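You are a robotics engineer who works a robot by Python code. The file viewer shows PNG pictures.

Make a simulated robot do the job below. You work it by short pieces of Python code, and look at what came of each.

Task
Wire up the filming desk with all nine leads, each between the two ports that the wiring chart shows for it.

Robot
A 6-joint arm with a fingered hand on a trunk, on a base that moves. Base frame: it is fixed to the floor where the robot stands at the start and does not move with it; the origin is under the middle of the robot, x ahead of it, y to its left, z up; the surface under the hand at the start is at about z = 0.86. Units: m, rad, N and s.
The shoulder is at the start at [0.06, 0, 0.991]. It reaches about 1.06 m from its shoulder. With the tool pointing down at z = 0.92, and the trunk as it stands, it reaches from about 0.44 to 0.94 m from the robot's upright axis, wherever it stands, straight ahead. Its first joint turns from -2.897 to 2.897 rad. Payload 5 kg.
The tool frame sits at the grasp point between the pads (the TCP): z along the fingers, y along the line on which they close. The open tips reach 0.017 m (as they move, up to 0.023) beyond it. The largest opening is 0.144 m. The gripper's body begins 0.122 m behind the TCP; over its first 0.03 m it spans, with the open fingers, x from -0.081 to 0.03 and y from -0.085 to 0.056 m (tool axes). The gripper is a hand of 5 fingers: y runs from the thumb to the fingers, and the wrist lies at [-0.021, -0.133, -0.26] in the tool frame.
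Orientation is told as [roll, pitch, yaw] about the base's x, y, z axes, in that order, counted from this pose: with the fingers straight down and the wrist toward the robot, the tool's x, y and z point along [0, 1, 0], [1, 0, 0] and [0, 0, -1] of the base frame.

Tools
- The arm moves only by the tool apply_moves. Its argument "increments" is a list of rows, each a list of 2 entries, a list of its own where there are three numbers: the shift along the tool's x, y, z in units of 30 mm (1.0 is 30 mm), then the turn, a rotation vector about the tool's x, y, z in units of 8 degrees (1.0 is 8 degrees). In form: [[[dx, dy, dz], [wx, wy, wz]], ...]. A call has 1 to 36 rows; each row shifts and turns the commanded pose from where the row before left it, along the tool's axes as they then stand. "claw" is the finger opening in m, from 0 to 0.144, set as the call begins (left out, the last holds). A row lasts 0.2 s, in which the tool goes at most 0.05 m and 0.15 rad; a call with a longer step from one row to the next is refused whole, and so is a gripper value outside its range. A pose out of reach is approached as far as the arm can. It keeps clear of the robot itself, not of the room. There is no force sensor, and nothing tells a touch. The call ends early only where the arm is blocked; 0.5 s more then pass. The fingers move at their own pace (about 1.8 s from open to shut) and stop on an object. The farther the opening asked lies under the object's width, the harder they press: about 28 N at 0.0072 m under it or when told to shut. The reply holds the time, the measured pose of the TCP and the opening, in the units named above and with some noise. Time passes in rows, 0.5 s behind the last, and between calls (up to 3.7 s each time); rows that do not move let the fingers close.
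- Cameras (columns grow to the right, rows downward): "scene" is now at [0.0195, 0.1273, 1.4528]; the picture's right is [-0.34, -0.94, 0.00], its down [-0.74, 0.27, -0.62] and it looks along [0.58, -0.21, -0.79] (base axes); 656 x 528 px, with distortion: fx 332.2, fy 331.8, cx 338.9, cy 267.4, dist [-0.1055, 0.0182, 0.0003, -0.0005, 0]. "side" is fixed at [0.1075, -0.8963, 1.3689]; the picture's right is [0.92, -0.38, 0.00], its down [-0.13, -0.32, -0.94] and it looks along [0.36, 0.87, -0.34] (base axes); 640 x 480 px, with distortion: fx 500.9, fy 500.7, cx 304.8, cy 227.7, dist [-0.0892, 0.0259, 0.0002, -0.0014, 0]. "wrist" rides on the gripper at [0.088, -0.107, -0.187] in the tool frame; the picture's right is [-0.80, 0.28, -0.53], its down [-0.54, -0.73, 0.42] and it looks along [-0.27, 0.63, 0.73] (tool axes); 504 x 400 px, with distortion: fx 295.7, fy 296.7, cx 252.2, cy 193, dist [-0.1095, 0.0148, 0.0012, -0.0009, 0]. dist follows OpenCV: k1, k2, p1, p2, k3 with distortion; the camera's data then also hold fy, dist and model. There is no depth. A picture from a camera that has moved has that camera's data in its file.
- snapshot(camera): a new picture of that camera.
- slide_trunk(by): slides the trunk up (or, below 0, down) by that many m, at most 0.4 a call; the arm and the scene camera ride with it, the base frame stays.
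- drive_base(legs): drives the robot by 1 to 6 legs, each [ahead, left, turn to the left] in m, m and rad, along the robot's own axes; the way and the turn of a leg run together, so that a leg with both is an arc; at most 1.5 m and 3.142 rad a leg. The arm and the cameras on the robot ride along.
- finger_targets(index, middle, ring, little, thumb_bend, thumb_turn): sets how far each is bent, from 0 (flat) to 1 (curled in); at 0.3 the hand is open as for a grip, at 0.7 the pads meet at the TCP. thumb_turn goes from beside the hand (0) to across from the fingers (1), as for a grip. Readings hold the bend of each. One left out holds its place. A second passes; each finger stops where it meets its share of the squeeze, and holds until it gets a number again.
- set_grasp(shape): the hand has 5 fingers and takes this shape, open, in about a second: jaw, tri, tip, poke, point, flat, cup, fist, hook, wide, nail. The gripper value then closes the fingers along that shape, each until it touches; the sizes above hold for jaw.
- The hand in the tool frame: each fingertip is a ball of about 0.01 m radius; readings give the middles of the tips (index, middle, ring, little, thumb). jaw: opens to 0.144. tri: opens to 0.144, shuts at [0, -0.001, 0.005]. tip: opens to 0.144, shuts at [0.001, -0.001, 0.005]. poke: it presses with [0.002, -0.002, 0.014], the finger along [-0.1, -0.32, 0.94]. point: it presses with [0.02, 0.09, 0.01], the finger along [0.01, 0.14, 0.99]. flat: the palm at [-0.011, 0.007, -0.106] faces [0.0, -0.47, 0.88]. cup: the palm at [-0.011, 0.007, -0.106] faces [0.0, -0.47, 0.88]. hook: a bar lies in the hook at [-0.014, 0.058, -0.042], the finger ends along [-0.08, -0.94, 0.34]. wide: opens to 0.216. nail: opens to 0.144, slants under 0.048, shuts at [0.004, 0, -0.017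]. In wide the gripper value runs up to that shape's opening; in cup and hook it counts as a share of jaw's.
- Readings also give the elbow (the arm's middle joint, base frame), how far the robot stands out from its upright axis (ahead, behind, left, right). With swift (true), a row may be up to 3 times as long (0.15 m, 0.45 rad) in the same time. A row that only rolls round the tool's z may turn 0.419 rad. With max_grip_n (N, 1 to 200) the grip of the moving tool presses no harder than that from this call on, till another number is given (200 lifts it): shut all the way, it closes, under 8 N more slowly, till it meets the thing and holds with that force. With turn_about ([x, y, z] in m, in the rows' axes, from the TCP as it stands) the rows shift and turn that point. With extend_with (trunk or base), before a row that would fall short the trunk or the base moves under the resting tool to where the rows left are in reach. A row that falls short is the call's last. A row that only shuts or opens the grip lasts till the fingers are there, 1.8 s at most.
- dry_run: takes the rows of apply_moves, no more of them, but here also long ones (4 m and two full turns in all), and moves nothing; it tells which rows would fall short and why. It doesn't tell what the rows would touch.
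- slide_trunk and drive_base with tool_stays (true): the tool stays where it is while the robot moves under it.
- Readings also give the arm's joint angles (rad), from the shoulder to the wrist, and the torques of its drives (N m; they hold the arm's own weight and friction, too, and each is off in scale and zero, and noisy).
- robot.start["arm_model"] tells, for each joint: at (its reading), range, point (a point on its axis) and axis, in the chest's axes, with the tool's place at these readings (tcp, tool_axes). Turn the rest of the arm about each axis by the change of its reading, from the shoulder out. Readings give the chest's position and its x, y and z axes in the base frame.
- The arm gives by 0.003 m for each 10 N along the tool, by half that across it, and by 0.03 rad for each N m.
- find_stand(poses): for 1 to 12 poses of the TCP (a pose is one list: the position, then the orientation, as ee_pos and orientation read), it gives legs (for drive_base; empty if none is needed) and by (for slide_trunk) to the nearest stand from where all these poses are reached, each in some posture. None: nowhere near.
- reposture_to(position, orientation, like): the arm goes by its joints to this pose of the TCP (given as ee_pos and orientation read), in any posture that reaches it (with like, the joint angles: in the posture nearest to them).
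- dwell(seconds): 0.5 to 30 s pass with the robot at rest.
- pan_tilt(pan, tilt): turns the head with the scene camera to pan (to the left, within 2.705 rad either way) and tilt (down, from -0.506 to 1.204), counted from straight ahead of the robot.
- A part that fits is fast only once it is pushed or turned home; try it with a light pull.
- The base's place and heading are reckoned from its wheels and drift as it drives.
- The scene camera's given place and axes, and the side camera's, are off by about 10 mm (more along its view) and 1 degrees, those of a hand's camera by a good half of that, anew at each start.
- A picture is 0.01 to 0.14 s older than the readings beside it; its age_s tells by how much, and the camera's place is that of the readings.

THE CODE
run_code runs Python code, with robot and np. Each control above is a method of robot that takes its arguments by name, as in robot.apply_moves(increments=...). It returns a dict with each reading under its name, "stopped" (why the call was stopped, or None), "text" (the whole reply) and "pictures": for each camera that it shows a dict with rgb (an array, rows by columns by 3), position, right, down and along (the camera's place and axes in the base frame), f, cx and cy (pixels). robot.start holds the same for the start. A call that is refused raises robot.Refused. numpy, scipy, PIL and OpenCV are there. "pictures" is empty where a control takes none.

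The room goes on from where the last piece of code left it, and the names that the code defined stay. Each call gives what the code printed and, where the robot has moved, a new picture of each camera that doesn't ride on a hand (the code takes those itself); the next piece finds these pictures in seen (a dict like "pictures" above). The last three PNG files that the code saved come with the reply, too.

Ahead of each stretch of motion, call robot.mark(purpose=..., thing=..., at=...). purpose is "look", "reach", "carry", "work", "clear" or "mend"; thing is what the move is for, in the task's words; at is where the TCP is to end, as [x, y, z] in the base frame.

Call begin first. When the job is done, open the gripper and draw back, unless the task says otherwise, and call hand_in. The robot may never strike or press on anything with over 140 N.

Request:
begin()

```text
The code runs in /workdir/runs/start0.
t: 0.0
ee_pos: [0.4552, 0.0093, 1.2225]
orientation: [0.001, 0.001, 0.001]
gripper_width: 0.1435
shape: jaw
bend: [0.3, 0.3, 0.3, 0.3, 0.3, 0.97]
fingertips: [[0.0092, 0.0819, 0.0051], [-0.0157, 0.0825, 0.0062], [-0.0388, 0.0827, -0.0004], [-0.0608, 0.0802, -0.026], [0.0, -0.0838, 0.0026]]
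joint angles: [0.051, -0.45, 0.0, 1.726, -0.384, 1.447, -0.468]
joint torques: [0.89, -7.6, -0.07, -14.31, 0.28, -1.9, 0.13]
elbow: [-0.0595, 0.0047, 1.3271]
trunk travel left (down, up): [-0.4, 0.19]
robot x, y, heading: [0.0016, 0.0016, 0.002]
stands out: [0.563, 0.319, 0.319, 0.319]
chest position: [0.001, 0.0017, 0.9911]
chest axes: [[1.0, 0.0, -0.0001], [0.0, 1.0, -0.0004], [0.0001, 0.0004, 1.0]]
head pan, tilt: [-0.353, 0.906]
at 0 s; pictures: scene, side
```

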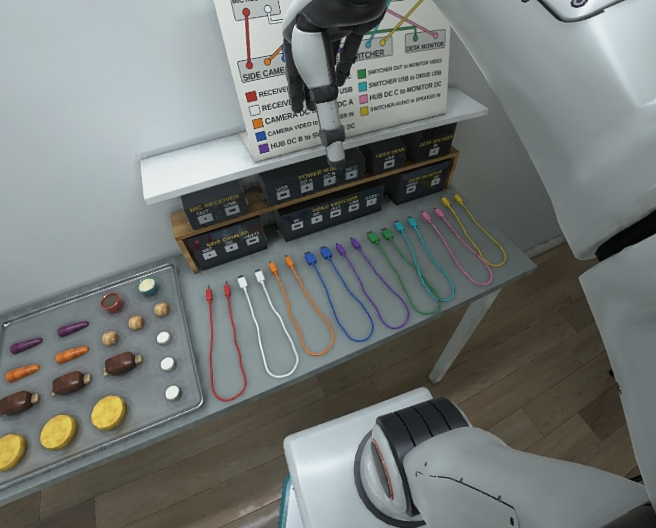

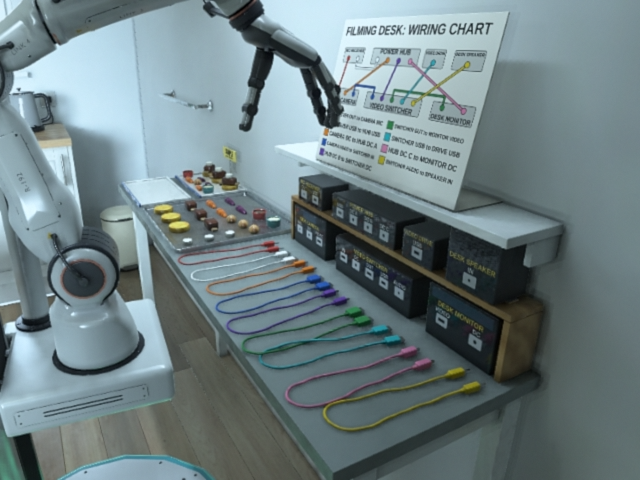

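```python
import json, cv2
from PIL import Image
print(robot.start.keys())
for k,v in robot.start.items():
    if k not in('pictures','text'): print(k, v)
for c,p in robot.start['pictures'].items():
    print(c,{k:(v if k!='rgb' else v.shape) for k,v in p.items()})
w=robot.snapshot(camera='wrist')
print(w.keys())
p=w['pictures']['wrist']
print({k:(v if k!='rgb' else v.shape) for k,v in p.items()})
Image.fromarray(p['rgb']).resize((1008,800),Image.LANCZOS).save('w0.png')
sc=robot.start['pictures']['scene']['rgb']
Image.fromarray(sc[0:280,150:520]).resize((1480,1120),Image.LANCZOS).save('s0.png')
sd=robot.start['pictures']['side']['rgb']
Image.fromarray(sd[0:420,270:570]).resize((1050,1470),Image.LANCZOS).save('d0.png')
print([m for m in dir(robot) if not m.startswith('_')])
```

```text
dict_keys(['stopped', 'text', 't', 'ee_pos', 'orientation', 'gripper_width', 'shape', 'bend', 'fingertips', 'joint angles', 'joint torques', 'elbow', 'trunk travel left (down, up)', 'robot x, y, heading', 'stands out', 'chest position', 'chest axes', 'head pan, tilt', 'pictures', 'arm_model'])
stopped None
t 0.0
ee_pos [0.4552, 0.0093, 1.2225]
orientation [0.001, 0.001, 0.001]
gripper_width 0.1435
shape jaw
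bend [0.3, 0.3, 0.3, 0.3, 0.3, 0.97]
fingertips [[0.0092, 0.0819, 0.0051], [-0.0157, 0.0825, 0.0062], [-0.0388, 0.0827, -0.0004], [-0.0608, 0.0802, -0.026], [0.0, -0.0838, 0.0026]]
joint angles [0.051, -0.45, 0.0, 1.726, -0.384, 1.447, -0.468]
joint torques [0.89, -7.6, -0.07, -14.31, 0.28, -1.9, 0.13]
elbow [-0.0595, 0.0047, 1.3271]
trunk travel left (down, up) [-0.4, 0.19]
robot x, y, heading [0.0016, 0.0016, 0.002]
stands out [0.563, 0.319, 0.319, 0.319]
chest position [0.001, 0.0017, 0.9911]
chest axes [[1.0, 0.0, -0.0001], [0.0, 1.0, -0.0004], [0.0001, 0.0004, 1.0]]
head pan, tilt [-0.353, 0.906]
arm_model {'at': [0.05009, -0.45082, 0.0, 1.72631, -0.3838, 1.44723, -0.46705], 'range': [[-2.86234, 2.86234], [-1.46608, 2.05949], [0.0, 0.0], [0.03491, 2.56563], [-2.86234, 2.86234], [-2.86234, 2.86234], [-3.00197, 3.00197]], 'point': [[0.0599, -0.0003, -0.1714], [0.0599, -0.0004, 0.0002], [0.0137, 0.0019, 0.0958], [-0.0589, 0.0054, 0.3357], [0.0552, -0.0003, 0.4114], [0.3217, -0.0137, 0.4926], [0.3639, -0.0137, 0.4367]], 'axis': [[0.0001, 0.0004, -1.0], [0.0501, 0.9987, 0.0004], [0.0, 0.0, 0.0], [0.0501, 0.9987, 0.0004], [0.9555, -0.048, 0.2912], [0.6124, 0.7733, -0.1642], [0.602, 0.0005, -0.7985]], 'slides': [False, False, False, False, False, False, False], 'tcp': [0.4551, 0.0077, 0.2324], 'tool_axes': [[0.0, 1.0, 0.0006], [1.0, 0.0, 0.0002], [0.0002, 0.0006, -1.0]]}
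scene {'position': array([0.0195, 0.1273, 1.4528]), 'right': array([-3.445e-01, -9.388e-01,  4.000e-04]), 'down': array([-0.7389,  0.2709, -0.617 ]), 'along': array([ 0.5791, -0.2128, -0.787 ]), 'f': 332.2, 'cx': 338.9, 'cy': 267.4, 'fy': 331.8, 'dist': array([-0.1055,  0.0182,  0.0003, -0.0005,  0.    ]), 'model': 'radial', 'age_s': 0.034, 'rgb': (528, 656, 3)}
wrist {'position': array([0.3495, 0.0963, 1.4086]), 'right': array([ 0.2841, -0.796 ,  0.5346]), 'down': array([-0.7255, -0.543 , -0.423 ]), 'along': array([ 0.6269, -0.2677, -0.7317]), 'f': 295.7, 'cx': 252.2, 'cy': 193.0, 'fy': 296.7, 'dist': array([-0.1095,  0.0148,  0.0012, -0.0009,  0.    ]), 'model': 'radial', 'age_s': 0.028, 'rgb': (400, 504, 3)}
side {'position': array([ 0.1075, -0.8963,  1.3689]), 'right': array([ 0.9249, -0.3801,  0.    ]), 'down': array([-0.1306, -0.3177, -0.9391]), 'along': array([ 0.357 ,  0.8686, -0.3435]), 'f': 500.9, 'cx': 304.8, 'cy': 227.7, 'fy': 500.7, 'dist': array([-0.0892,  0.0259,  0.0002, -0.0014,  0.    ]), 'model': 'radial', 'age_s': 0.037, 'rgb': (480, 640, 3)}
dict_keys(['stopped', 'text', 'taken', 'pictures'])
{'position': array([0.3495, 0.0963, 1.4086]), 'right': array([ 0.2841, -0.796 ,  0.5346]), 'down': array([-0.7255, -0.543 , -0.423 ]), 'along': array([ 0.6269, -0.2677, -0.7317]), 'f': 295.7, 'cx': 252.2, 'cy': 193.0, 'fy': 296.7, 'dist': array([-0.1095,  0.0148,  0.0012, -0.0009,  0.    ]), 'model': 'radial', 'age_s': 0.028, 'rgb': (400, 504, 3)}
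['Refused', 'start']
at 0 s; pictures: w0.png, s0.png, d0.png
```

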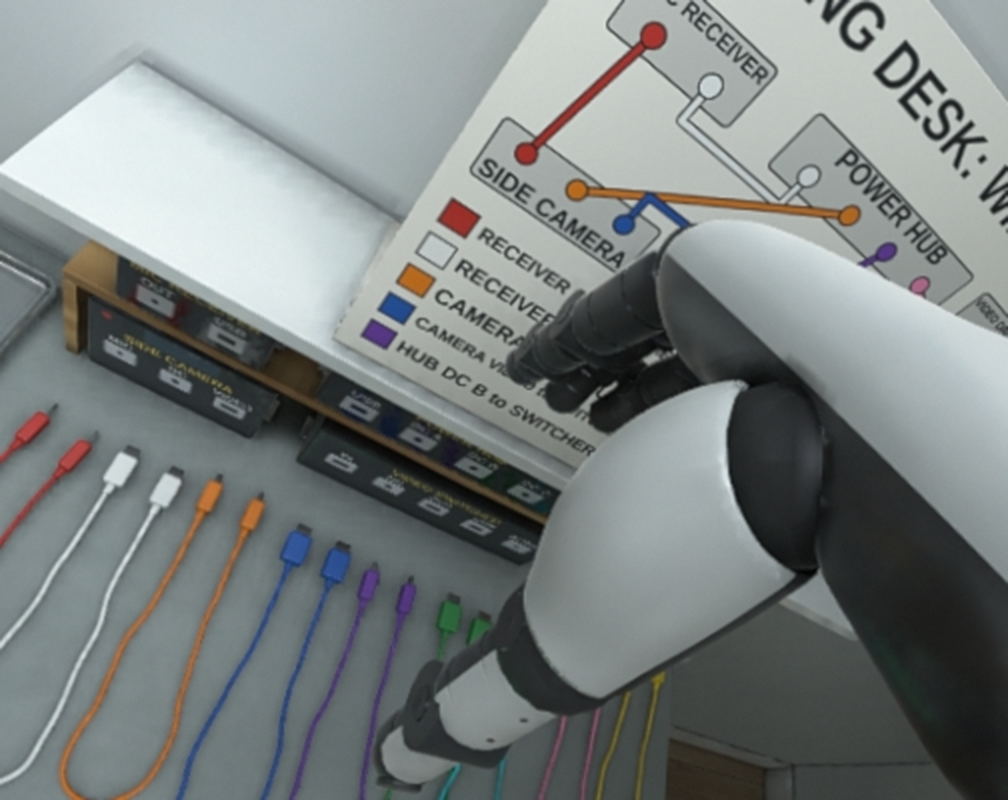

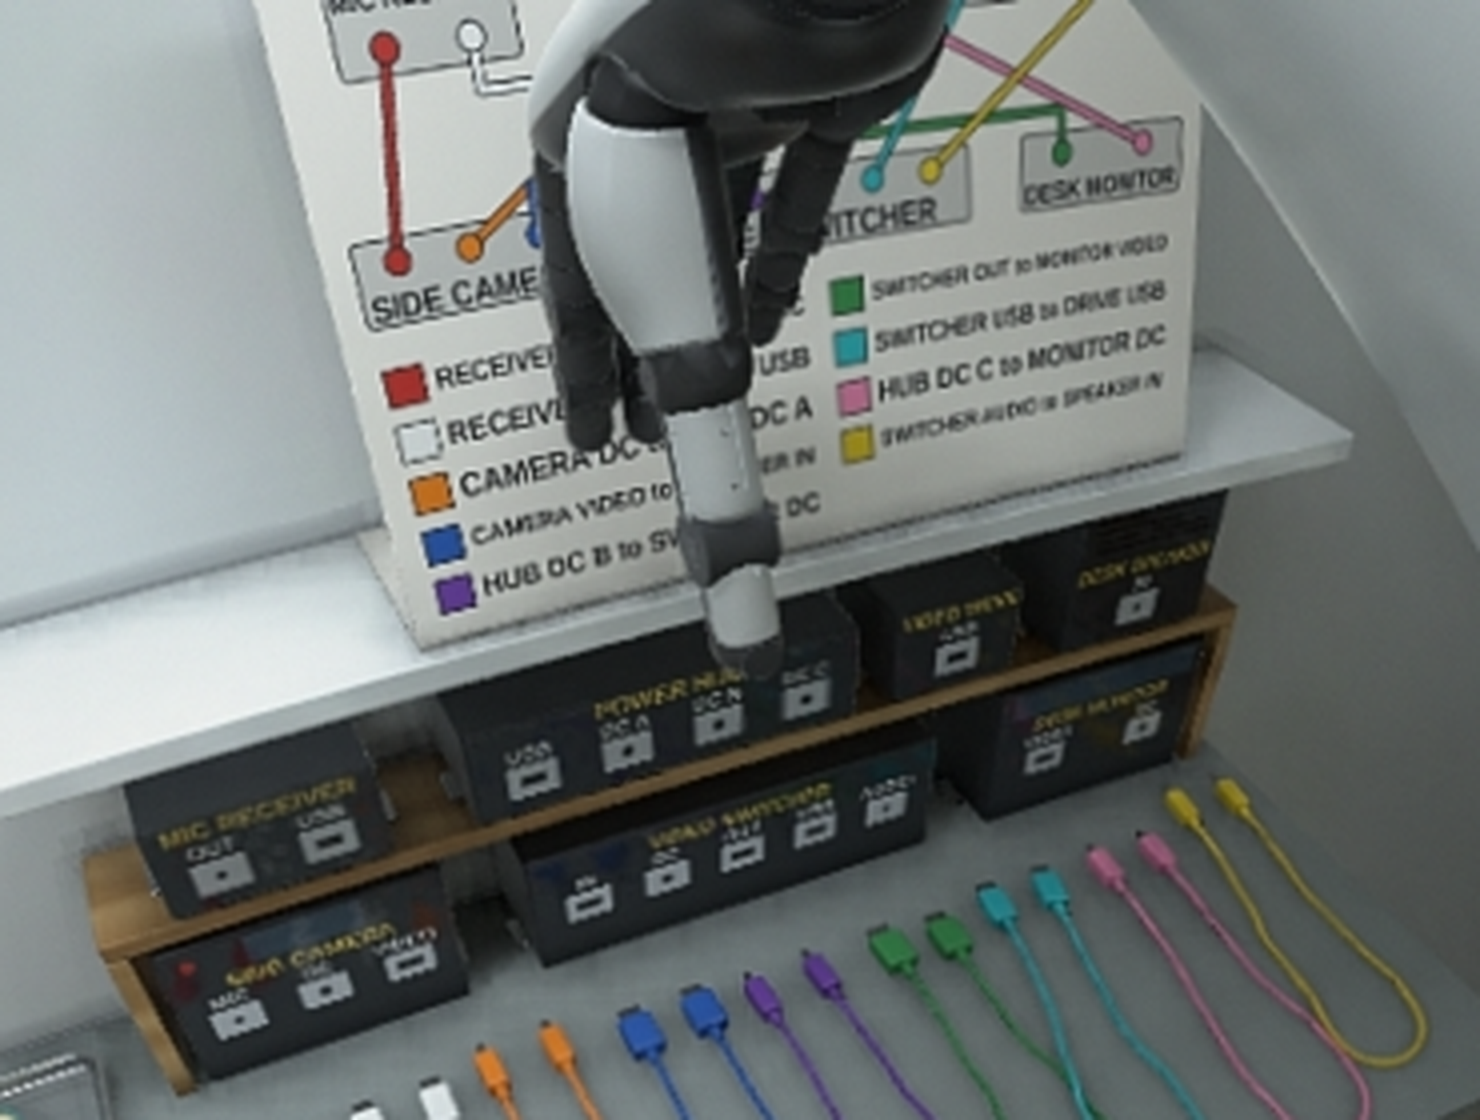

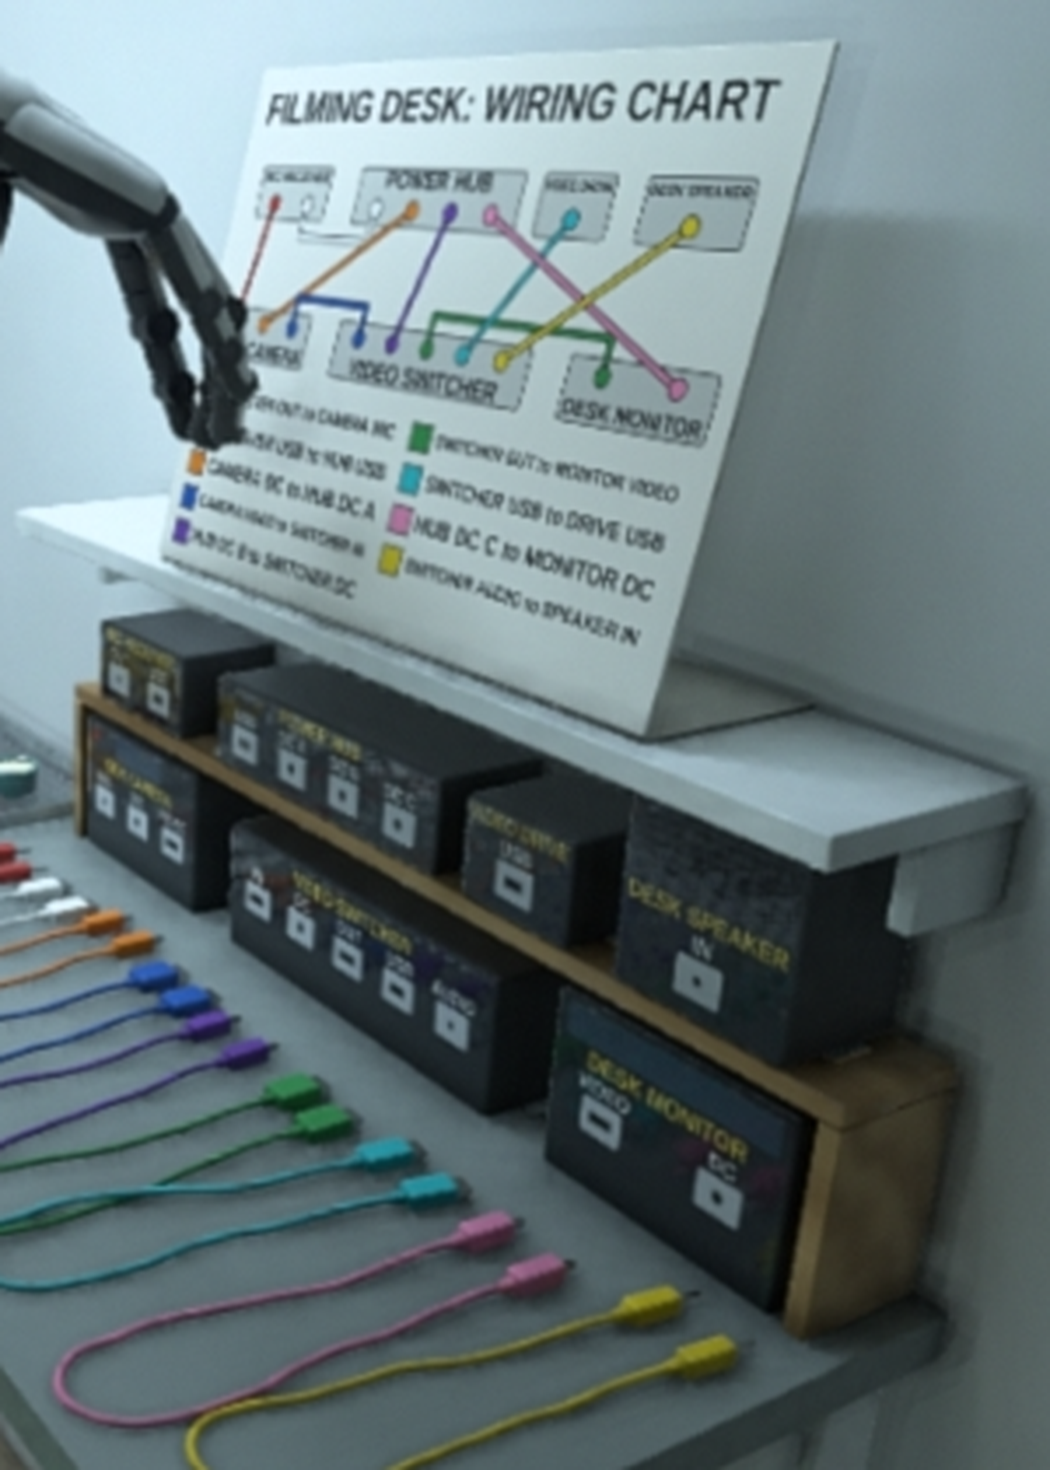

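```python
import time, pickle
from scipy.spatial.transform import Rotation as Rot
from scipy.optimize import least_squares
np.set_printoptions(precision=4,suppress=True,linewidth=160)
def snap(cam,n=1):
    ims=[];ps=[]
    for i in range(n):
        r=robot.snapshot(camera=cam); p=r['pictures'][cam]; ims.append(p['rgb'].astype(np.float32)); ps.append(p)
    p=dict(ps[-1]); p['rgb']=np.clip(np.mean(ims,0),0,255); 
    for k in('position','right','down','along'): p[k]=np.mean([q[k] for q in ps],0)
    return p
def camR(p):
    M=np.array([p['right'],p['down'],p['along']]).T
    U,S,Vt=np.linalg.svd(M); return U@Vt
def K(p): return np.array([[p['f'],0,p['cx']],[0,p['fy'],p['cy']],[0,0,1.]])
def proj(p,X):
    X=np.atleast_2d(np.array(X,float)); Xc=(X-p['position'])@camR(p)
    x=Xc[:,0]/Xc[:,2];y=Xc[:,1]/Xc[:,2];k1,k2,p1,p2,k3=p['dist'];r2=x*x+y*y
    d=1+k1*r2+k2*r2*r2+k3*r2**3
    xd=x*d+2*p1*x*y+p2*(r2+2*x*x); yd=y*d+p1*(r2+2*y*y)+2*p2*x*y
    return np.stack([p['f']*xd+p['cx'],p['fy']*yd+p['cy']],1)
def ray(p,uv):
    uv=np.array(uv,float).reshape(-1,1,2)
    n=cv2.undistortPointsIter(uv,K(p),np.array(p['dist'],float),None,None,(3,50,1e-10)).reshape(-1,2)
    d=np.c_[n,np.ones(len(n))]@camR(p).T
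    return d/np.linalg.norm(d,axis=1,keepdims=True)
def onplane(p,uv,ax,val):
    d=ray(p,uv); t=(val-p['position'][ax])/d[:,ax]; return p['position']+d*t[:,None]
def tri(obs):
    A=np.zeros((3,3));b=np.zeros(3)
    for p,uv in obs:
        d=ray(p,uv)[0];M=np.eye(3)-np.outer(d,d);A+=M;b+=M@p['position']
    X=np.linalg.solve(A,b)
    return X,[ (proj(p,X)[0]-uv).round(1) for p,uv in obs]
def crop(p,box,s,name,grid=10,gam=1.0,marks=None):
    x0,y0,x1,y1=box
    im=p['rgb'] if isinstance(p,dict) else p
    im=np.clip(im,0,255).astype(np.float32)
    M=np.array([[s,0,-(x0-0.0)*s],[0,s,-(y0-0.0)*s]],float)
    o=cv2.warpAffine(im,M,(int((x1-x0)*s),int((y1-y0)*s)),flags=cv2.INTER_CUBIC)
    o=(255*(np.clip(o,0,255)/255)**gam).astype(np.uint8).copy()
    if grid:
        for x in range(int(np.ceil(x0/grid))*grid,int(x1),grid):
            X=int(round((x-x0)*s)); cv2.line(o,(X,0),(X,8),(255,255,0),1)
            if x%(2*grid)==0: cv2.putText(o,str(x),(X-12,20),0,0.4,(255,255,0),1)
        for y in range(int(np.ceil(y0/grid))*grid,int(y1),grid):
            Y=int(round((y-y0)*s)); cv2.line(o,(0,Y),(8,Y),(255,255,0),1)
            if y%(2*grid)==0: cv2.putText(o,str(y),(10,Y+4),0,0.4,(255,255,0),1)
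    if marks is not None:
        for m in marks:
            X=int(round((m[0]-x0)*s));Y=int(round((m[1]-y0)*s)); cv2.drawMarker(o,(X,Y),(255,0,0),0,9,1)
    if name: Image.fromarray(o).save(name)
    return o
t0=time.time()
S0=snap('scene',12);D0=snap('side',12);W0=snap('wrist',12)
print(time.time()-t0)
crop(S0,(165,130,485,310),5,'a.png',gam=0.8)
crop(D0,(250,160,550,410),5,'b.png',gam=0.8)
crop(W0,(0,110,300,340),5,'c.png',gam=0.8)
```

```text
20.373262882232666
at 0 s; pictures: a.png, b.png, c.png
```

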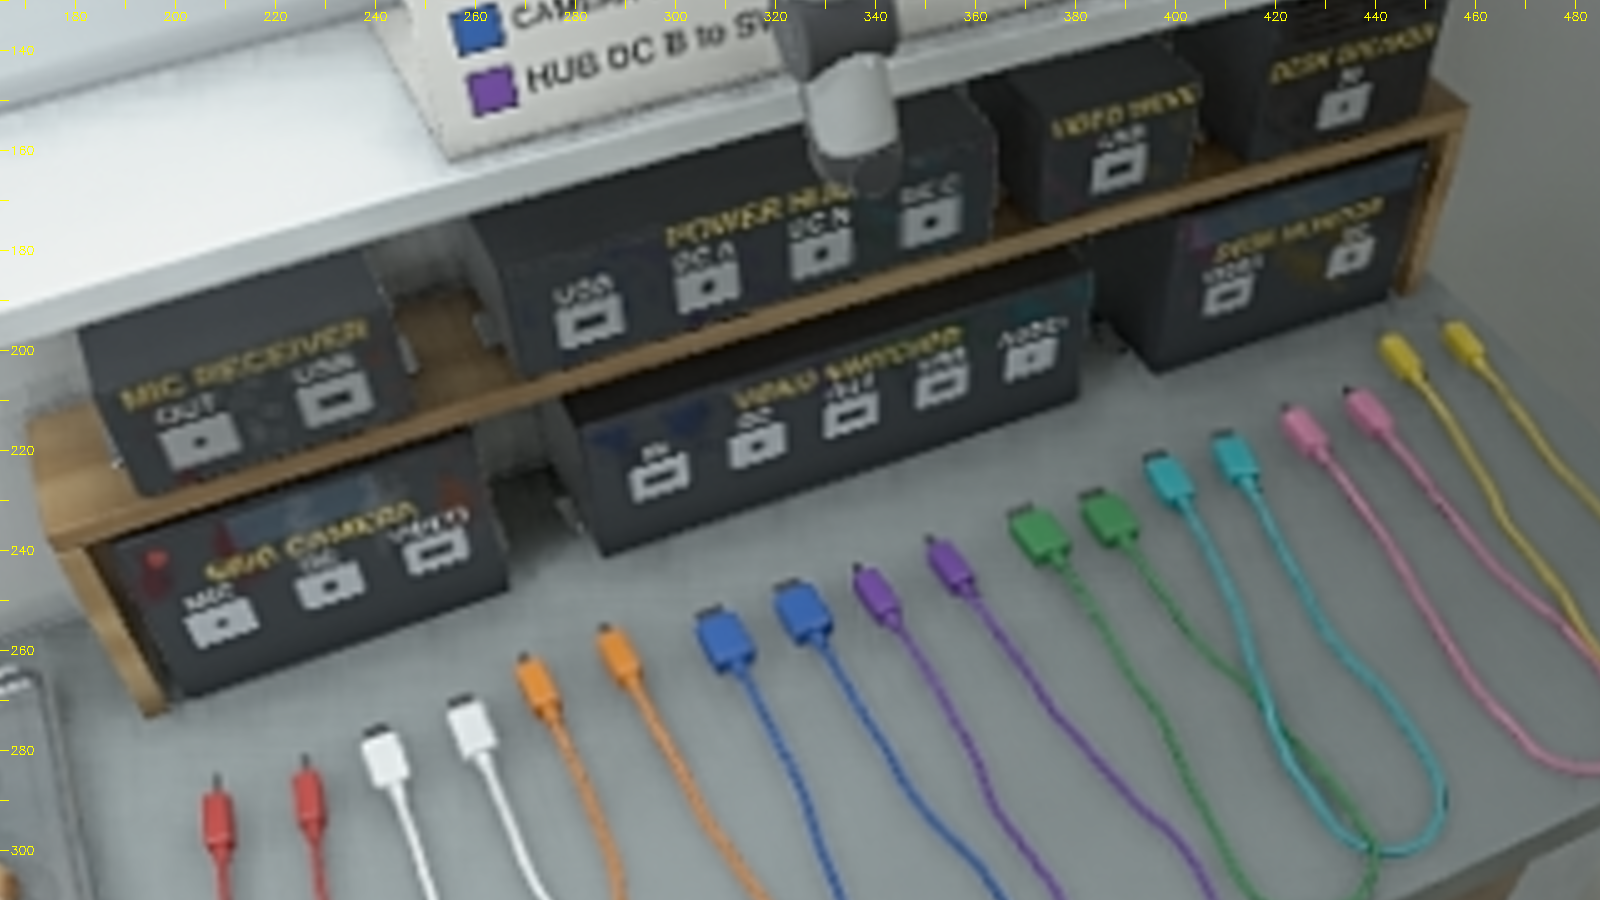

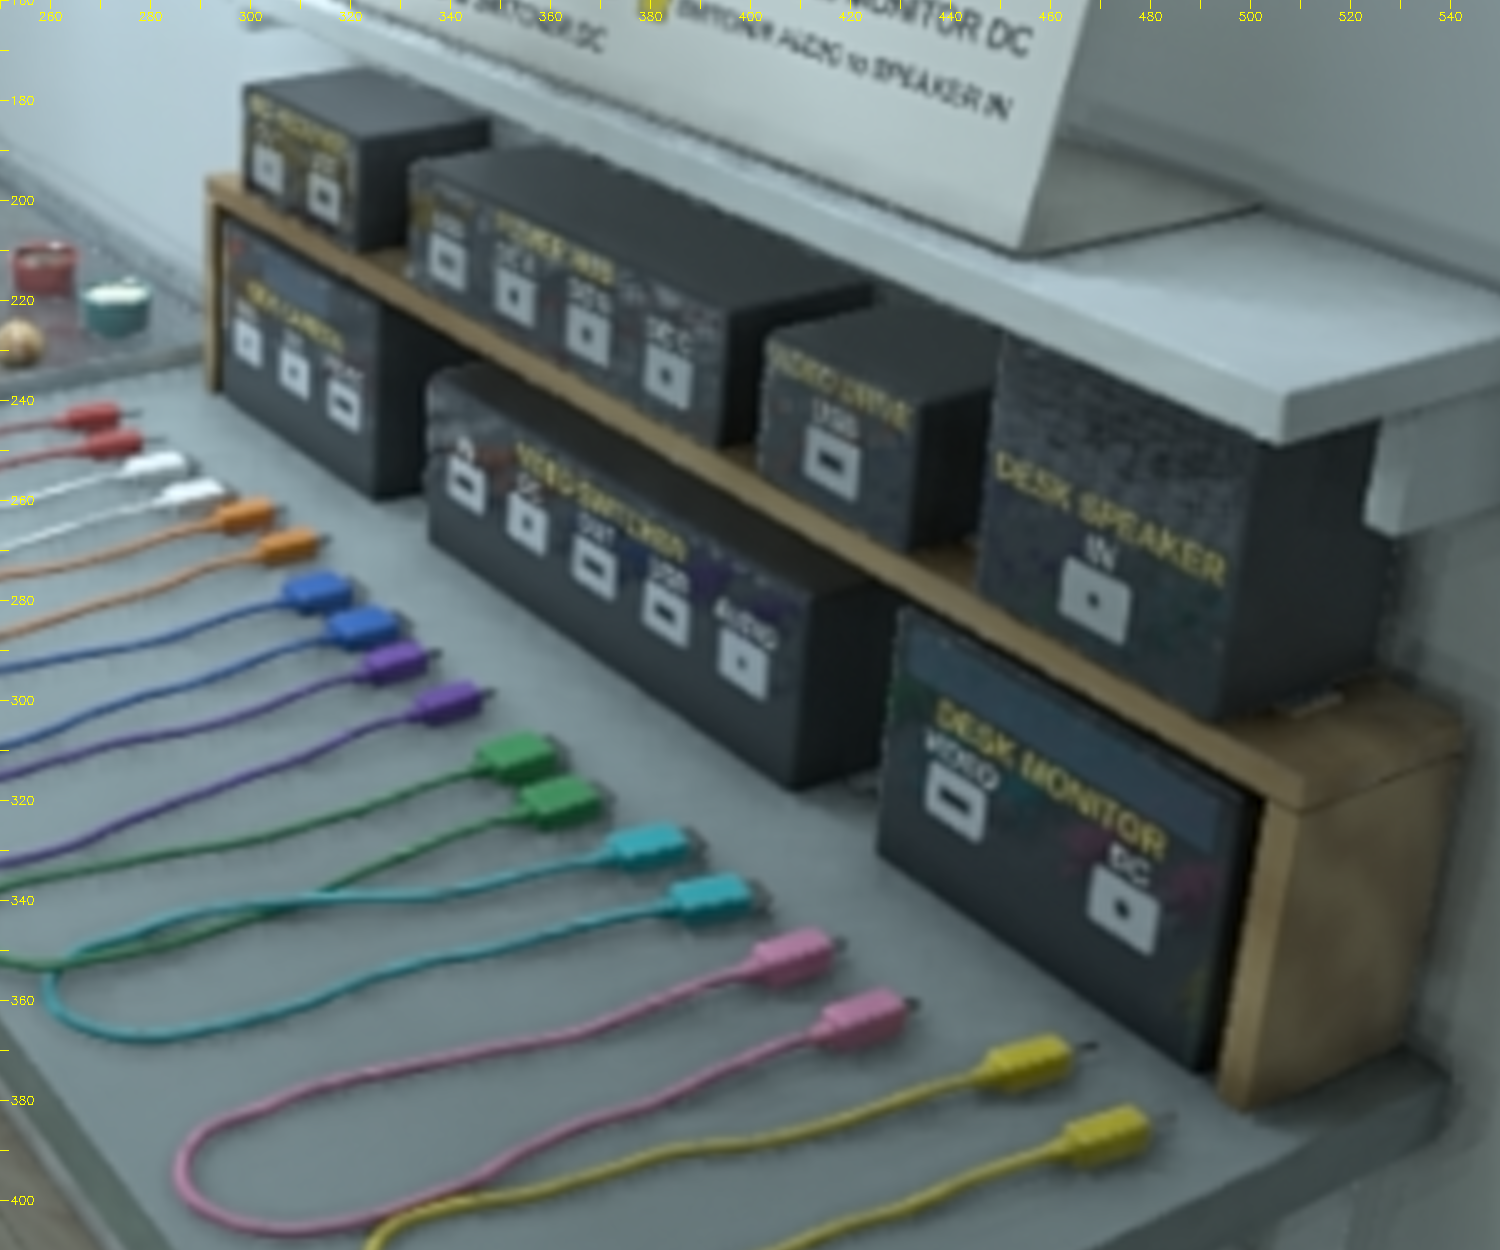

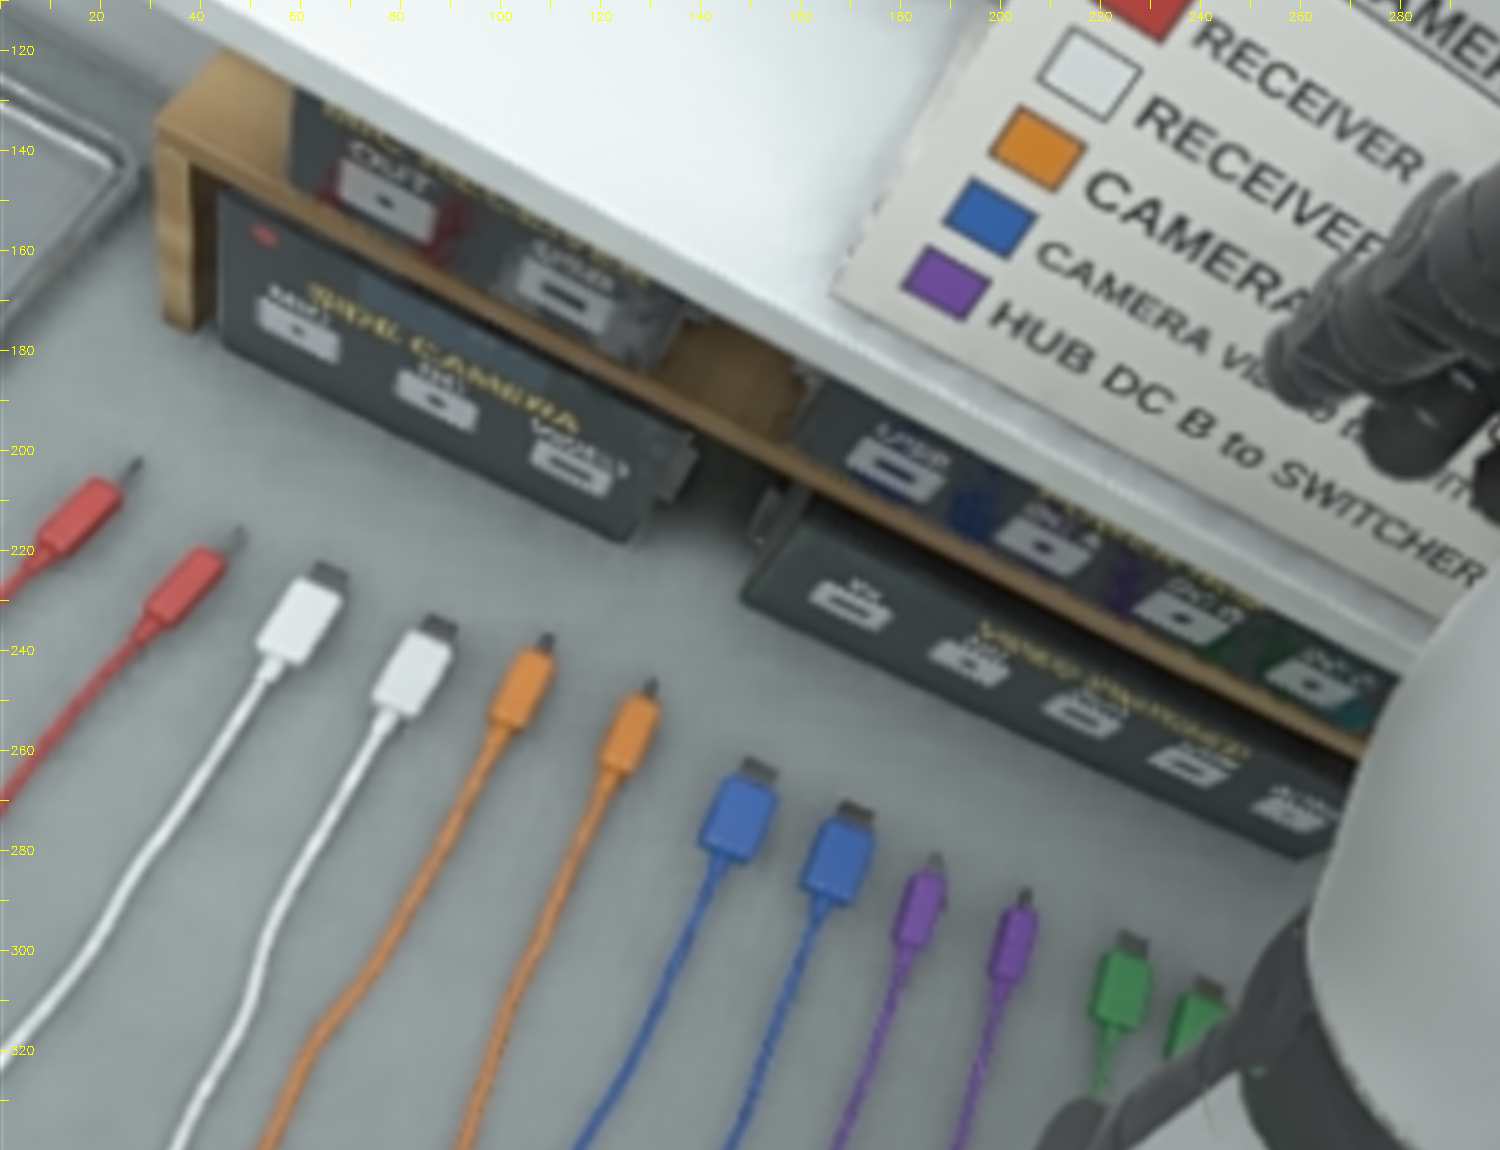

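```python
def c2(o,s,d): return {k:np.array([o[0]+v[0]/s,o[1]+v[1]/s]) for k,v in d.items()}
oS=c2((165,130),5,dict(R_OUT=(200,441),R_USB=(334,398),H_USB=(590,322),H_A=(708,286),H_B=(821,254),H_C=(931,222),D_USB=(1118,167),S_IN=(1344,106),C_MIC=(221,622),C_DC=(330,586),C_VID=(435,551),W_IN=(660,476),W_DC=(757,445),W_OUT=(851,414),W_USB=(942,384),W_AUD=(1030,357),M_VID=(1228,296),M_DC=(1351,257),
 red1=(218,818),red2=(309,797),wh1=(385,759),wh2=(472,728),or1=(538,687),or2=(620,656),bl1=(726,641),bl2=(803,613),pu1=(877,594),pu2=(951,567),gr1=(1040,537),gr2=(1110,518),te1=(1169,480),te2=(1236,460),pi1=(1305,433),pi2=(1368,413),ye1=(1400,358),ye2=(1463,343),
 camBR=(508,589),swBL=(604,557),swBR=(1079,398),monBL=(1157,375),chartBL=(448,160)))
oD=c2((250,160),5,dict(R_OUT=(268,168),R_USB=(324,197),H_USB=(447,260),H_A=(515,296),H_B=(588,333),H_C=(667,375),D_USB=(832,464),S_IN=(1094,600),C_MIC=(247,341),C_DC=(294,371),C_VID=(343,404),W_IN=(466,483),W_DC=(528,523),W_OUT=(594,566),W_USB=(666,613),W_AUD=(742,663),M_VID=(955,801),M_DC=(1123,908),
 red1=(93,417),red2=(115,445),wh1=(158,465),wh2=(195,494),or1=(245,515),or2=(288,546),bl1=(318,592),bl2=(364,627),pu1=(397,662),pu2=(448,703),gr1=(518,756),gr2=(561,800),te1=(649,846),te2=(711,897),pi1=(794,958),pi2=(864,1019),ye1=(1030,1063),ye2=(1108,1136),
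 camBR=(376,499),swBL=(430,541),swBR=(793,790),monBL=(878,852),shelfR=(1283,402)))
oW=c2((0,110),5,dict(R_OUT=(386,201),R_USB=(565,295),H_USB=(895,472),H_A=(1045,547),H_B=(1182,617),H_C=(1313,685),C_MIC=(298,329),C_DC=(436,400),C_VID=(571,468),W_IN=(850,606),W_DC=(970,662),W_OUT=(1084,715),W_USB=(1191,766),W_AUD=(1293,815),
 red1=(79,519),red2=(186,588),wh1=(299,621),wh2=(412,673),or1=(522,688),or2=(630,734),bl1=(738,818),bl2=(837,861),pu1=(920,911),pu2=(1014,945),gr1=(1121,990),camBR=(625,543),swBL=(741,596),swBR=(1298,860),chartBL=(830,293)))
oS['shelfR']=np.array([150+1352/4,436/4]); 
oS['shelfL']=np.array([147.0,200.0]); oD['shelfL']=np.array([270+17/3.5,514/3.5])
def adj(p,x):
    q=dict(p); R=Rot.from_rotvec(x[3:6]).as_matrix()
    q['position']=p['position']+x[:3]
    for k in('right','down','along'): q[k]=R@p[k]
    return q
cams=[S0,D0,W0];obs=[oS,oD,oW]
names=[n for n in oS if sum(n in o for o in obs)>=2]
X0=np.array([tri([(c,o[n]) for c,o in zip(cams,obs) if n in o])[0] for n in names])
ports=names[:18];plugs=names[18:36]
def res(x):
    r=[];X=x[18:].reshape(-1,3)
    for i,(c,o) in enumerate(zip(cams,obs)):
        q=adj(c,x[6*i:6*i+6]);idx=[j for j,n in enumerate(names) if n in o]
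        sg=np.array([0.3 if names[j] in ports else (0.5 if names[j] in plugs else 1.5) for j in idx])[:,None]
        r.append(((proj(q,X[idx])-np.array([o[names[j]] for j in idx]))/sg).ravel())
        s=0.55 if i==2 else 1
        r.append(x[6*i:6*i+3]/(0.008*s));r.append(x[6*i+3:6*i+6]/(0.012*s))
    r.append((X[18:36,2]-X[18:36,2].mean())/0.001)
    r.append((X[8:18,2]-X[8:18,2].mean())/0.003)
    return np.concatenate(r)
sol=least_squares(res,np.r_[np.zeros(18),X0.ravel()],loss='soft_l1')
print(sol.cost,sol.x[:18].reshape(3,6))
P0=dict(zip(names,sol.x[18:].reshape(-1,3)))
for n,x0 in zip(names,X0): print(n,P0[n],x0)
```

```text
12.201745214436352 [[ 0.0076  0.0012  0.0013  0.0006 -0.0072  0.0104]
 [-0.0059 -0.0004 -0.0023 -0.0089  0.0035 -0.0151]
 [-0.0002 -0.0002  0.0003 -0.0018 -0.0002  0.005 ]]
R_OUT [0.578  0.2213 1.001 ] [0.5614 0.2144 1.0155]
R_USB [0.5839 0.1655 1.0012] [0.5679 0.1607 1.0147]
H_USB [0.594  0.0547 1.0017] [0.5793 0.053  1.0132]
H_A [0.6001 0.0007 1.0016] [0.5858 0.0001 1.0122]
H_B [ 0.6056 -0.0526  1.0017] [ 0.5917 -0.0523  1.0114]
H_C [ 0.6105 -0.107   1.002 ] [ 0.5972 -0.1059  1.0108]
D_USB [ 0.6212 -0.2056  1.0014] [ 0.6024 -0.2077  1.0114]
S_IN [ 0.6334 -0.3354  1.0024] [ 0.6145 -0.3364  1.0118]
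C_MIC [0.5752 0.2432 0.9003] [0.5589 0.2363 0.9168]
C_DC [0.58   0.1933 0.9004] [0.5642 0.188  0.916 ]
C_VID [0.585  0.1436 0.9002] [0.5696 0.1398 0.9149]
W_IN [0.5961 0.0337 0.9004] [0.5817 0.0326 0.9133]
W_DC [ 0.6015 -0.0162  0.9004] [ 0.5873 -0.0163  0.9125]
W_OUT [ 0.6066 -0.0662  0.9007] [ 0.5927 -0.0655  0.912 ]
W_USB [ 0.6117 -0.1163  0.9007] [ 0.5981 -0.1149  0.9114]
W_AUD [ 0.6159 -0.1663  0.9011] [ 0.6026 -0.1643  0.911 ]
M_VID [ 0.6282 -0.2854  0.9005] [ 0.6086 -0.286   0.9124]
M_DC [ 0.6362 -0.3654  0.9013] [ 0.6164 -0.3651  0.913 ]
red1 [0.4953 0.2638 0.8631] [0.4823 0.2575 0.8789]
red2 [0.4938 0.2238 0.863 ] [0.4809 0.2189 0.878 ]
wh1 [0.5034 0.1887 0.8632] [0.4904 0.1846 0.8782]
wh2 [0.5074 0.1487 0.8632] [0.4947 0.1456 0.8774]
or1 [0.5212 0.1156 0.8632] [0.508  0.1132 0.8773]
or2 [0.5262 0.0756 0.8633] [0.5132 0.0741 0.8768]
bl1 [0.5191 0.027  0.863 ] [0.5068 0.0265 0.8752]
bl2 [ 0.5231 -0.0125  0.863 ] [ 0.5111 -0.0122  0.8747]
pu1 [ 0.5216 -0.0491  0.8635] [ 0.5097 -0.0482  0.8751]
pu2 [ 0.5265 -0.0886  0.8633] [ 0.5147 -0.0872  0.8741]
gr1 [ 0.5316 -0.1376  0.8629] [ 0.5201 -0.1356  0.8726]
gr2 [ 0.5309 -0.1751  0.8635] [ 0.5133 -0.1761  0.8764]
te1 [ 0.5458 -0.2155  0.863 ] [ 0.5283 -0.216   0.8751]
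te2 [ 0.548  -0.2547  0.8632] [ 0.5304 -0.2548  0.8752]
pi1 [ 0.554  -0.2987  0.8631] [ 0.5364 -0.2985  0.875 ]
pi2 [ 0.5556 -0.338   0.8633] [ 0.5383 -0.3375  0.8752]
ye1 [ 0.5912 -0.3799  0.8629] [ 0.5727 -0.3789  0.8744]
ye2 [ 0.5898 -0.4201  0.863 ] [ 0.5714 -0.4188  0.8748]
camBR [0.5896 0.1152 0.8591] [0.5745 0.1124 0.8741]
swBL [0.5962 0.0672 0.8566] [0.5812 0.0653 0.8709]
swBR [ 0.6212 -0.1987  0.8592] [ 0.6076 -0.1963  0.8696]
monBL [ 0.6261 -0.2483  0.8583] [ 0.6061 -0.2489  0.8713]
chartBL [0.5555 0.1006 1.1173] [0.568  0.0964 1.0983]
shelfR [ 0.5998 -0.433   1.1141] [ 0.5826 -0.4347  1.1209]
shelfL [0.5269 0.2895 1.1108] [0.5046 0.2771 1.1243]
at 0 s; pictures: none, as the robot has not moved
```

```python
AM=robot.start['arm_model']
JI=[0,1,3,4,5,6]
R0=np.array([[0,1,0],[1,0,0],[0,0,-1.]]).T
def rpy2R(o): return Rot.from_euler('xyz',o).as_matrix()@R0
def R2rpy(R): return Rot.from_matrix(R@R0.T).as_euler('xyz')
def fk(q,pts=False):
    R=np.eye(3);t=np.zeros(3);P=[]
    for j in range(7):
        p=np.array(AM['point'][j]);P.append(R@p+t)
        if j==2: continue
        a=np.array(AM['axis'][j]);a=a/np.linalg.norm(a)
        Rj=Rot.from_rotvec(a*(q[j]-AM['at'][j])).as_matrix()
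        t=R@(p-Rj@p)+t;R=R@Rj
    out=(R@np.array(AM['tcp'])+t,R@np.array(AM['tool_axes']).T)
    return out+(np.array(P),) if pts else out
lo=np.array(AM['range'])[JI,0];hi=np.array(AM['range'])[JI,1]
def ik(p,R,q0):
    def f(x):
        q=np.zeros(7);q[JI]=x;pp,RR=fk(q)
        return np.r_[pp-p,0.3*Rot.from_matrix(RR@R.T).as_rotvec()]
    s=least_squares(f,np.clip(np.array(q0)[JI],lo+1e-3,hi-1e-3),bounds=(lo,hi))
    q=np.zeros(7);q[JI]=s.x;return q,np.linalg.norm(s.fun)
TH=0.1
U=np.array([np.cos(TH),np.sin(TH),0]);V=np.array([-np.sin(TH),np.cos(TH),0]);Z=np.array([0,0,1.])
def gripR(tilt,yaw=TH,side=1):
    u=np.array([np.cos(yaw),np.sin(yaw),0]);v=np.array([-np.sin(yaw),np.cos(yaw),0])
    z=u*np.sin(tilt)-Z*np.cos(tilt); y=-v*side; return np.array([np.cross(y,z),y,z]).T
q0=np.array(AM['at'])
def follow(pA,RA,pB,RB,q,n=8):
    rv=Rot.from_matrix(RB@RA.T).as_rotvec();emax=0
    for s in np.linspace(0,1,n+1)[1:]:
        q,e=ik(pA+(pB-pA)*s,Rot.from_rotvec(rv*s).as_matrix()@RA,q);emax=max(e,emax)
    return q,emax
pS,RS=fk(q0)
for side in(1,-1):
  for back,up in((0,0),(0.12,0)):
    ch=np.array([-back,0,0.991+up]);print('side',side,back,up)
    RB=gripR(np.radians(45),side=side)
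    qm,e=follow(pS,RS,np.array([0.5,0,1.0])-ch,RB,q0);print('mid',qm,e)
    for n in('red1','bl1','ye2','R_OUT','H_B','S_IN'):
        q,e=follow(np.array([0.5,0,1.0])-ch,RB,P0[n]-ch,RB,qm,4);print(n,q,round(e,4),fk(q,1)[2][5]+ch)
```

```text
side 1 0 0
mid [-0.4596 -0.4742  0.      2.5257 -1.4562  1.1715  2.5064] 1.3855287578298908e-07
red1 [-1.0345  0.2989  0.      2.1335 -1.458   1.4622  3.0019] 0.0001 [0.2839 0.3766 1.0321]
bl1 [-0.5069 -0.0886  0.      2.5635 -1.645   1.0549  3.002 ] 0.0156 [0.3153 0.1415 1.049 ]
ye2 [ 0.7242  0.2839  0.      2.0218 -2.0152  0.0556  3.002 ] 0.041 [ 0.4099 -0.3101  1.0738]
R_OUT [-0.8287  0.1099  0.      1.9779 -1.4827  1.5089  2.5873] 0.0 [0.3665 0.334  1.17  ]
H_B [-0.1794 -0.2042  0.      2.3088 -1.4665  0.8753  2.5411] 0.0 [0.3941 0.0602 1.1706]
S_IN [ 0.5503  0.0319  0.      2.0652 -1.0924  0.1841  2.1181] 0.0 [ 0.422  -0.2226  1.1713]
side 1 0.12 0
mid [-0.3139 -0.1243  0.      2.2375 -1.4803  1.0013  2.5695] 4.322538306499696e-09
red1 [-0.831   0.4546  0.      1.8941 -1.5133  1.3571  2.8911] 0.0 [0.2839 0.3765 1.0321]
bl1 [-0.3643  0.1958  0.      2.2525 -1.7107  0.9587  3.002 ] 0.0084 [0.3132 0.142  1.0402]
ye2 [ 0.5988  0.509   0.      1.757  -1.9773  0.1423  3.002 ] 0.0164 [ 0.3915 -0.3086  1.0483]
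R_OUT [-0.6649  0.3407  0.      1.6764 -1.4673  1.3926  2.4896] 0.0 [0.3665 0.334  1.17  ]
H_B [-0.1327  0.121   0.      1.9626 -1.4424  0.8385  2.502 ] 0.0 [0.3941 0.0602 1.1706]
S_IN [ 0.4318  0.3094  0.      1.7158 -1.0525  0.3307  2.0593] 0.0 [ 0.422  -0.2226  1.1713]
side -1 0 0
mid [ 0.3589 -0.3507  0.      2.2844  0.6163  1.2622 -3.002 ] 0.04034321099484619
red1 [-0.414  -0.1292  0.      2.4478  1.4344  0.4494 -3.002 ] 0.032 [0.3535 0.1286 1.0969]
bl1 [ 0.1896 -0.1495  0.      2.3825  0.8218  0.9023 -3.002 ] 0.0725 [ 0.3876 -0.0633  1.1256]
ye2 [ 0.8095  0.7278  0.      1.1666  0.2603  1.5572 -3.002 ] 0.1556 [ 0.5193 -0.4826  1.1358]
R_OUT [-0.1963 -0.1517  0.      2.1818  0.9781  0.7357 -2.7656] 0.0187 [0.4231 0.0718 1.2001]
H_B [ 0.3837  0.0044  0.      1.9335  0.5921  1.2878 -3.002 ] 0.0456 [ 0.4657 -0.1643  1.2341]
S_IN [ 0.7277  0.5312  0.      1.1854  0.295   1.6893 -3.002 ] 0.1092 [ 0.5262 -0.4159  1.2554]
side -1 0.12 0
mid [ 0.2941  0.0011  0.      1.9679  0.6781  1.208  -3.002 ] 0.02905980730574381
red1 [-0.3007  0.1802  0.      2.1138  1.3126  0.5519 -3.002 ] 0.0278 [0.3558 0.1286 1.0902]
bl1 [ 0.1742  0.2048  0.      2.0087  0.8237  0.9386 -3.002 ] 0.0617 [ 0.3951 -0.0805  1.1151]
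ye2 [ 0.7852  1.4209  0.      0.0349  0.2402  2.0122 -3.002 ] 0.1056 [ 0.4765 -0.5368  1.0912]
R_OUT [-0.1484  0.1704  0.      1.8246  0.9214  0.7992 -2.76  ] 0.0122 [0.4231 0.0718 1.2001]
H_B [ 0.3401  0.3303  0.      1.5653  0.6196  1.3126 -3.002 ] 0.0291 [ 0.4613 -0.185   1.2194]
S_IN [ 0.6981  1.2524  0.      0.0349  0.2314  2.1326 -3.002 ] 0.0666 [ 0.5    -0.4704  1.217 ]
at 0 s; pictures: none, as the robot has not moved
```

```python
Sa=adj(S0,sol.x[0:6]);Da=adj(D0,sol.x[6:12]);Wa=adj(W0,sol.x[12:18])
crop(D0,(335,295,495,400),9,'a.png',gam=0.9)
crop(D0,(190,0,360,150),7,'b.png',gam=0.6)
crop(W0,(0,190,180,305),8,'c.png',gam=0.9)
RB=gripR(np.radians(45))
for bx,by,up in((-0.1,-0.12,-0.13),(-0.1,-0.12,-0.2),(-0.15,-0.15,-0.13),(-0.1,0,-0.15),(-0.1,-0.2,-0.1)):
    ch=np.array([bx,by,0.991+up]);Q=[]
    for n in('red1','or1','pu1','te1','ye2','R_OUT','H_B','S_IN','M_DC'):
        for du in(0,-0.08):
            q,e=ik(P0[n]+du*U-ch,RB,[-0.3,0,0,2.2,-1.4,1.0,2.5]);Q.append(np.r_[q,e])
    Q=np.array(Q);print(bx,by,up,'\n',Q.min(0),'\n',Q.max(0))
for nm,uv in dict(tableFR=(536,266),tableF1=(200,420),tableF2=(0,505),leg=(436,380)).items(): print(nm,onplane(Sa,[uv],2,0.858 if nm!='leg' else 0))
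```

```text
-0.1 -0.12 -0.13 
 [-1.1073 -0.329   0.      1.1557 -1.5756  0.1946  1.7577  0.    ] 
 [ 0.522   0.4869  0.      2.4384 -0.8854  1.8992  2.6264  0.    ]
-0.1 -0.12 -0.2 
 [-1.1073 -0.4094  0.      0.9349 -1.6559  0.3243  1.5386  0.    ] 
 [ 0.5219  0.5125  0.      2.3191 -0.6998  2.0417  2.4276  0.    ]
-0.15 -0.15 -0.13 
 [-1.0548 -0.1701  0.      0.8067 -1.5876  0.3117  1.8441  0.    ] 
 [ 0.4011  0.7033  0.      2.3007 -0.9871  1.9149  2.6151  0.    ]
-0.1 0 -0.15 
 [-0.9858 -0.4192  0.      1.4691 -1.9589 -0.0728  1.2766  0.    ] 
 [ 0.7647  0.2677  0.      2.4522 -0.4619  1.7158  3.002   0.0162]
-0.1 -0.2 -0.1 
 [-1.1651 -0.2369  0.      0.8638 -1.6868  0.3697  1.9884  0.    ] 
 [ 0.327   0.717   0.      2.4444 -1.1365  2.0032  2.7583  0.    ]
tableFR [[ 0.3197 -0.4731  0.858 ]]
tableF1 [[0.2366 0.3108 0.858 ]]
tableF2 [[0.1973 0.6472 0.858 ]]
leg [[ 0.3637 -0.4484  0.    ]]
at 0 s; pictures: a.png, b.png, c.png
```

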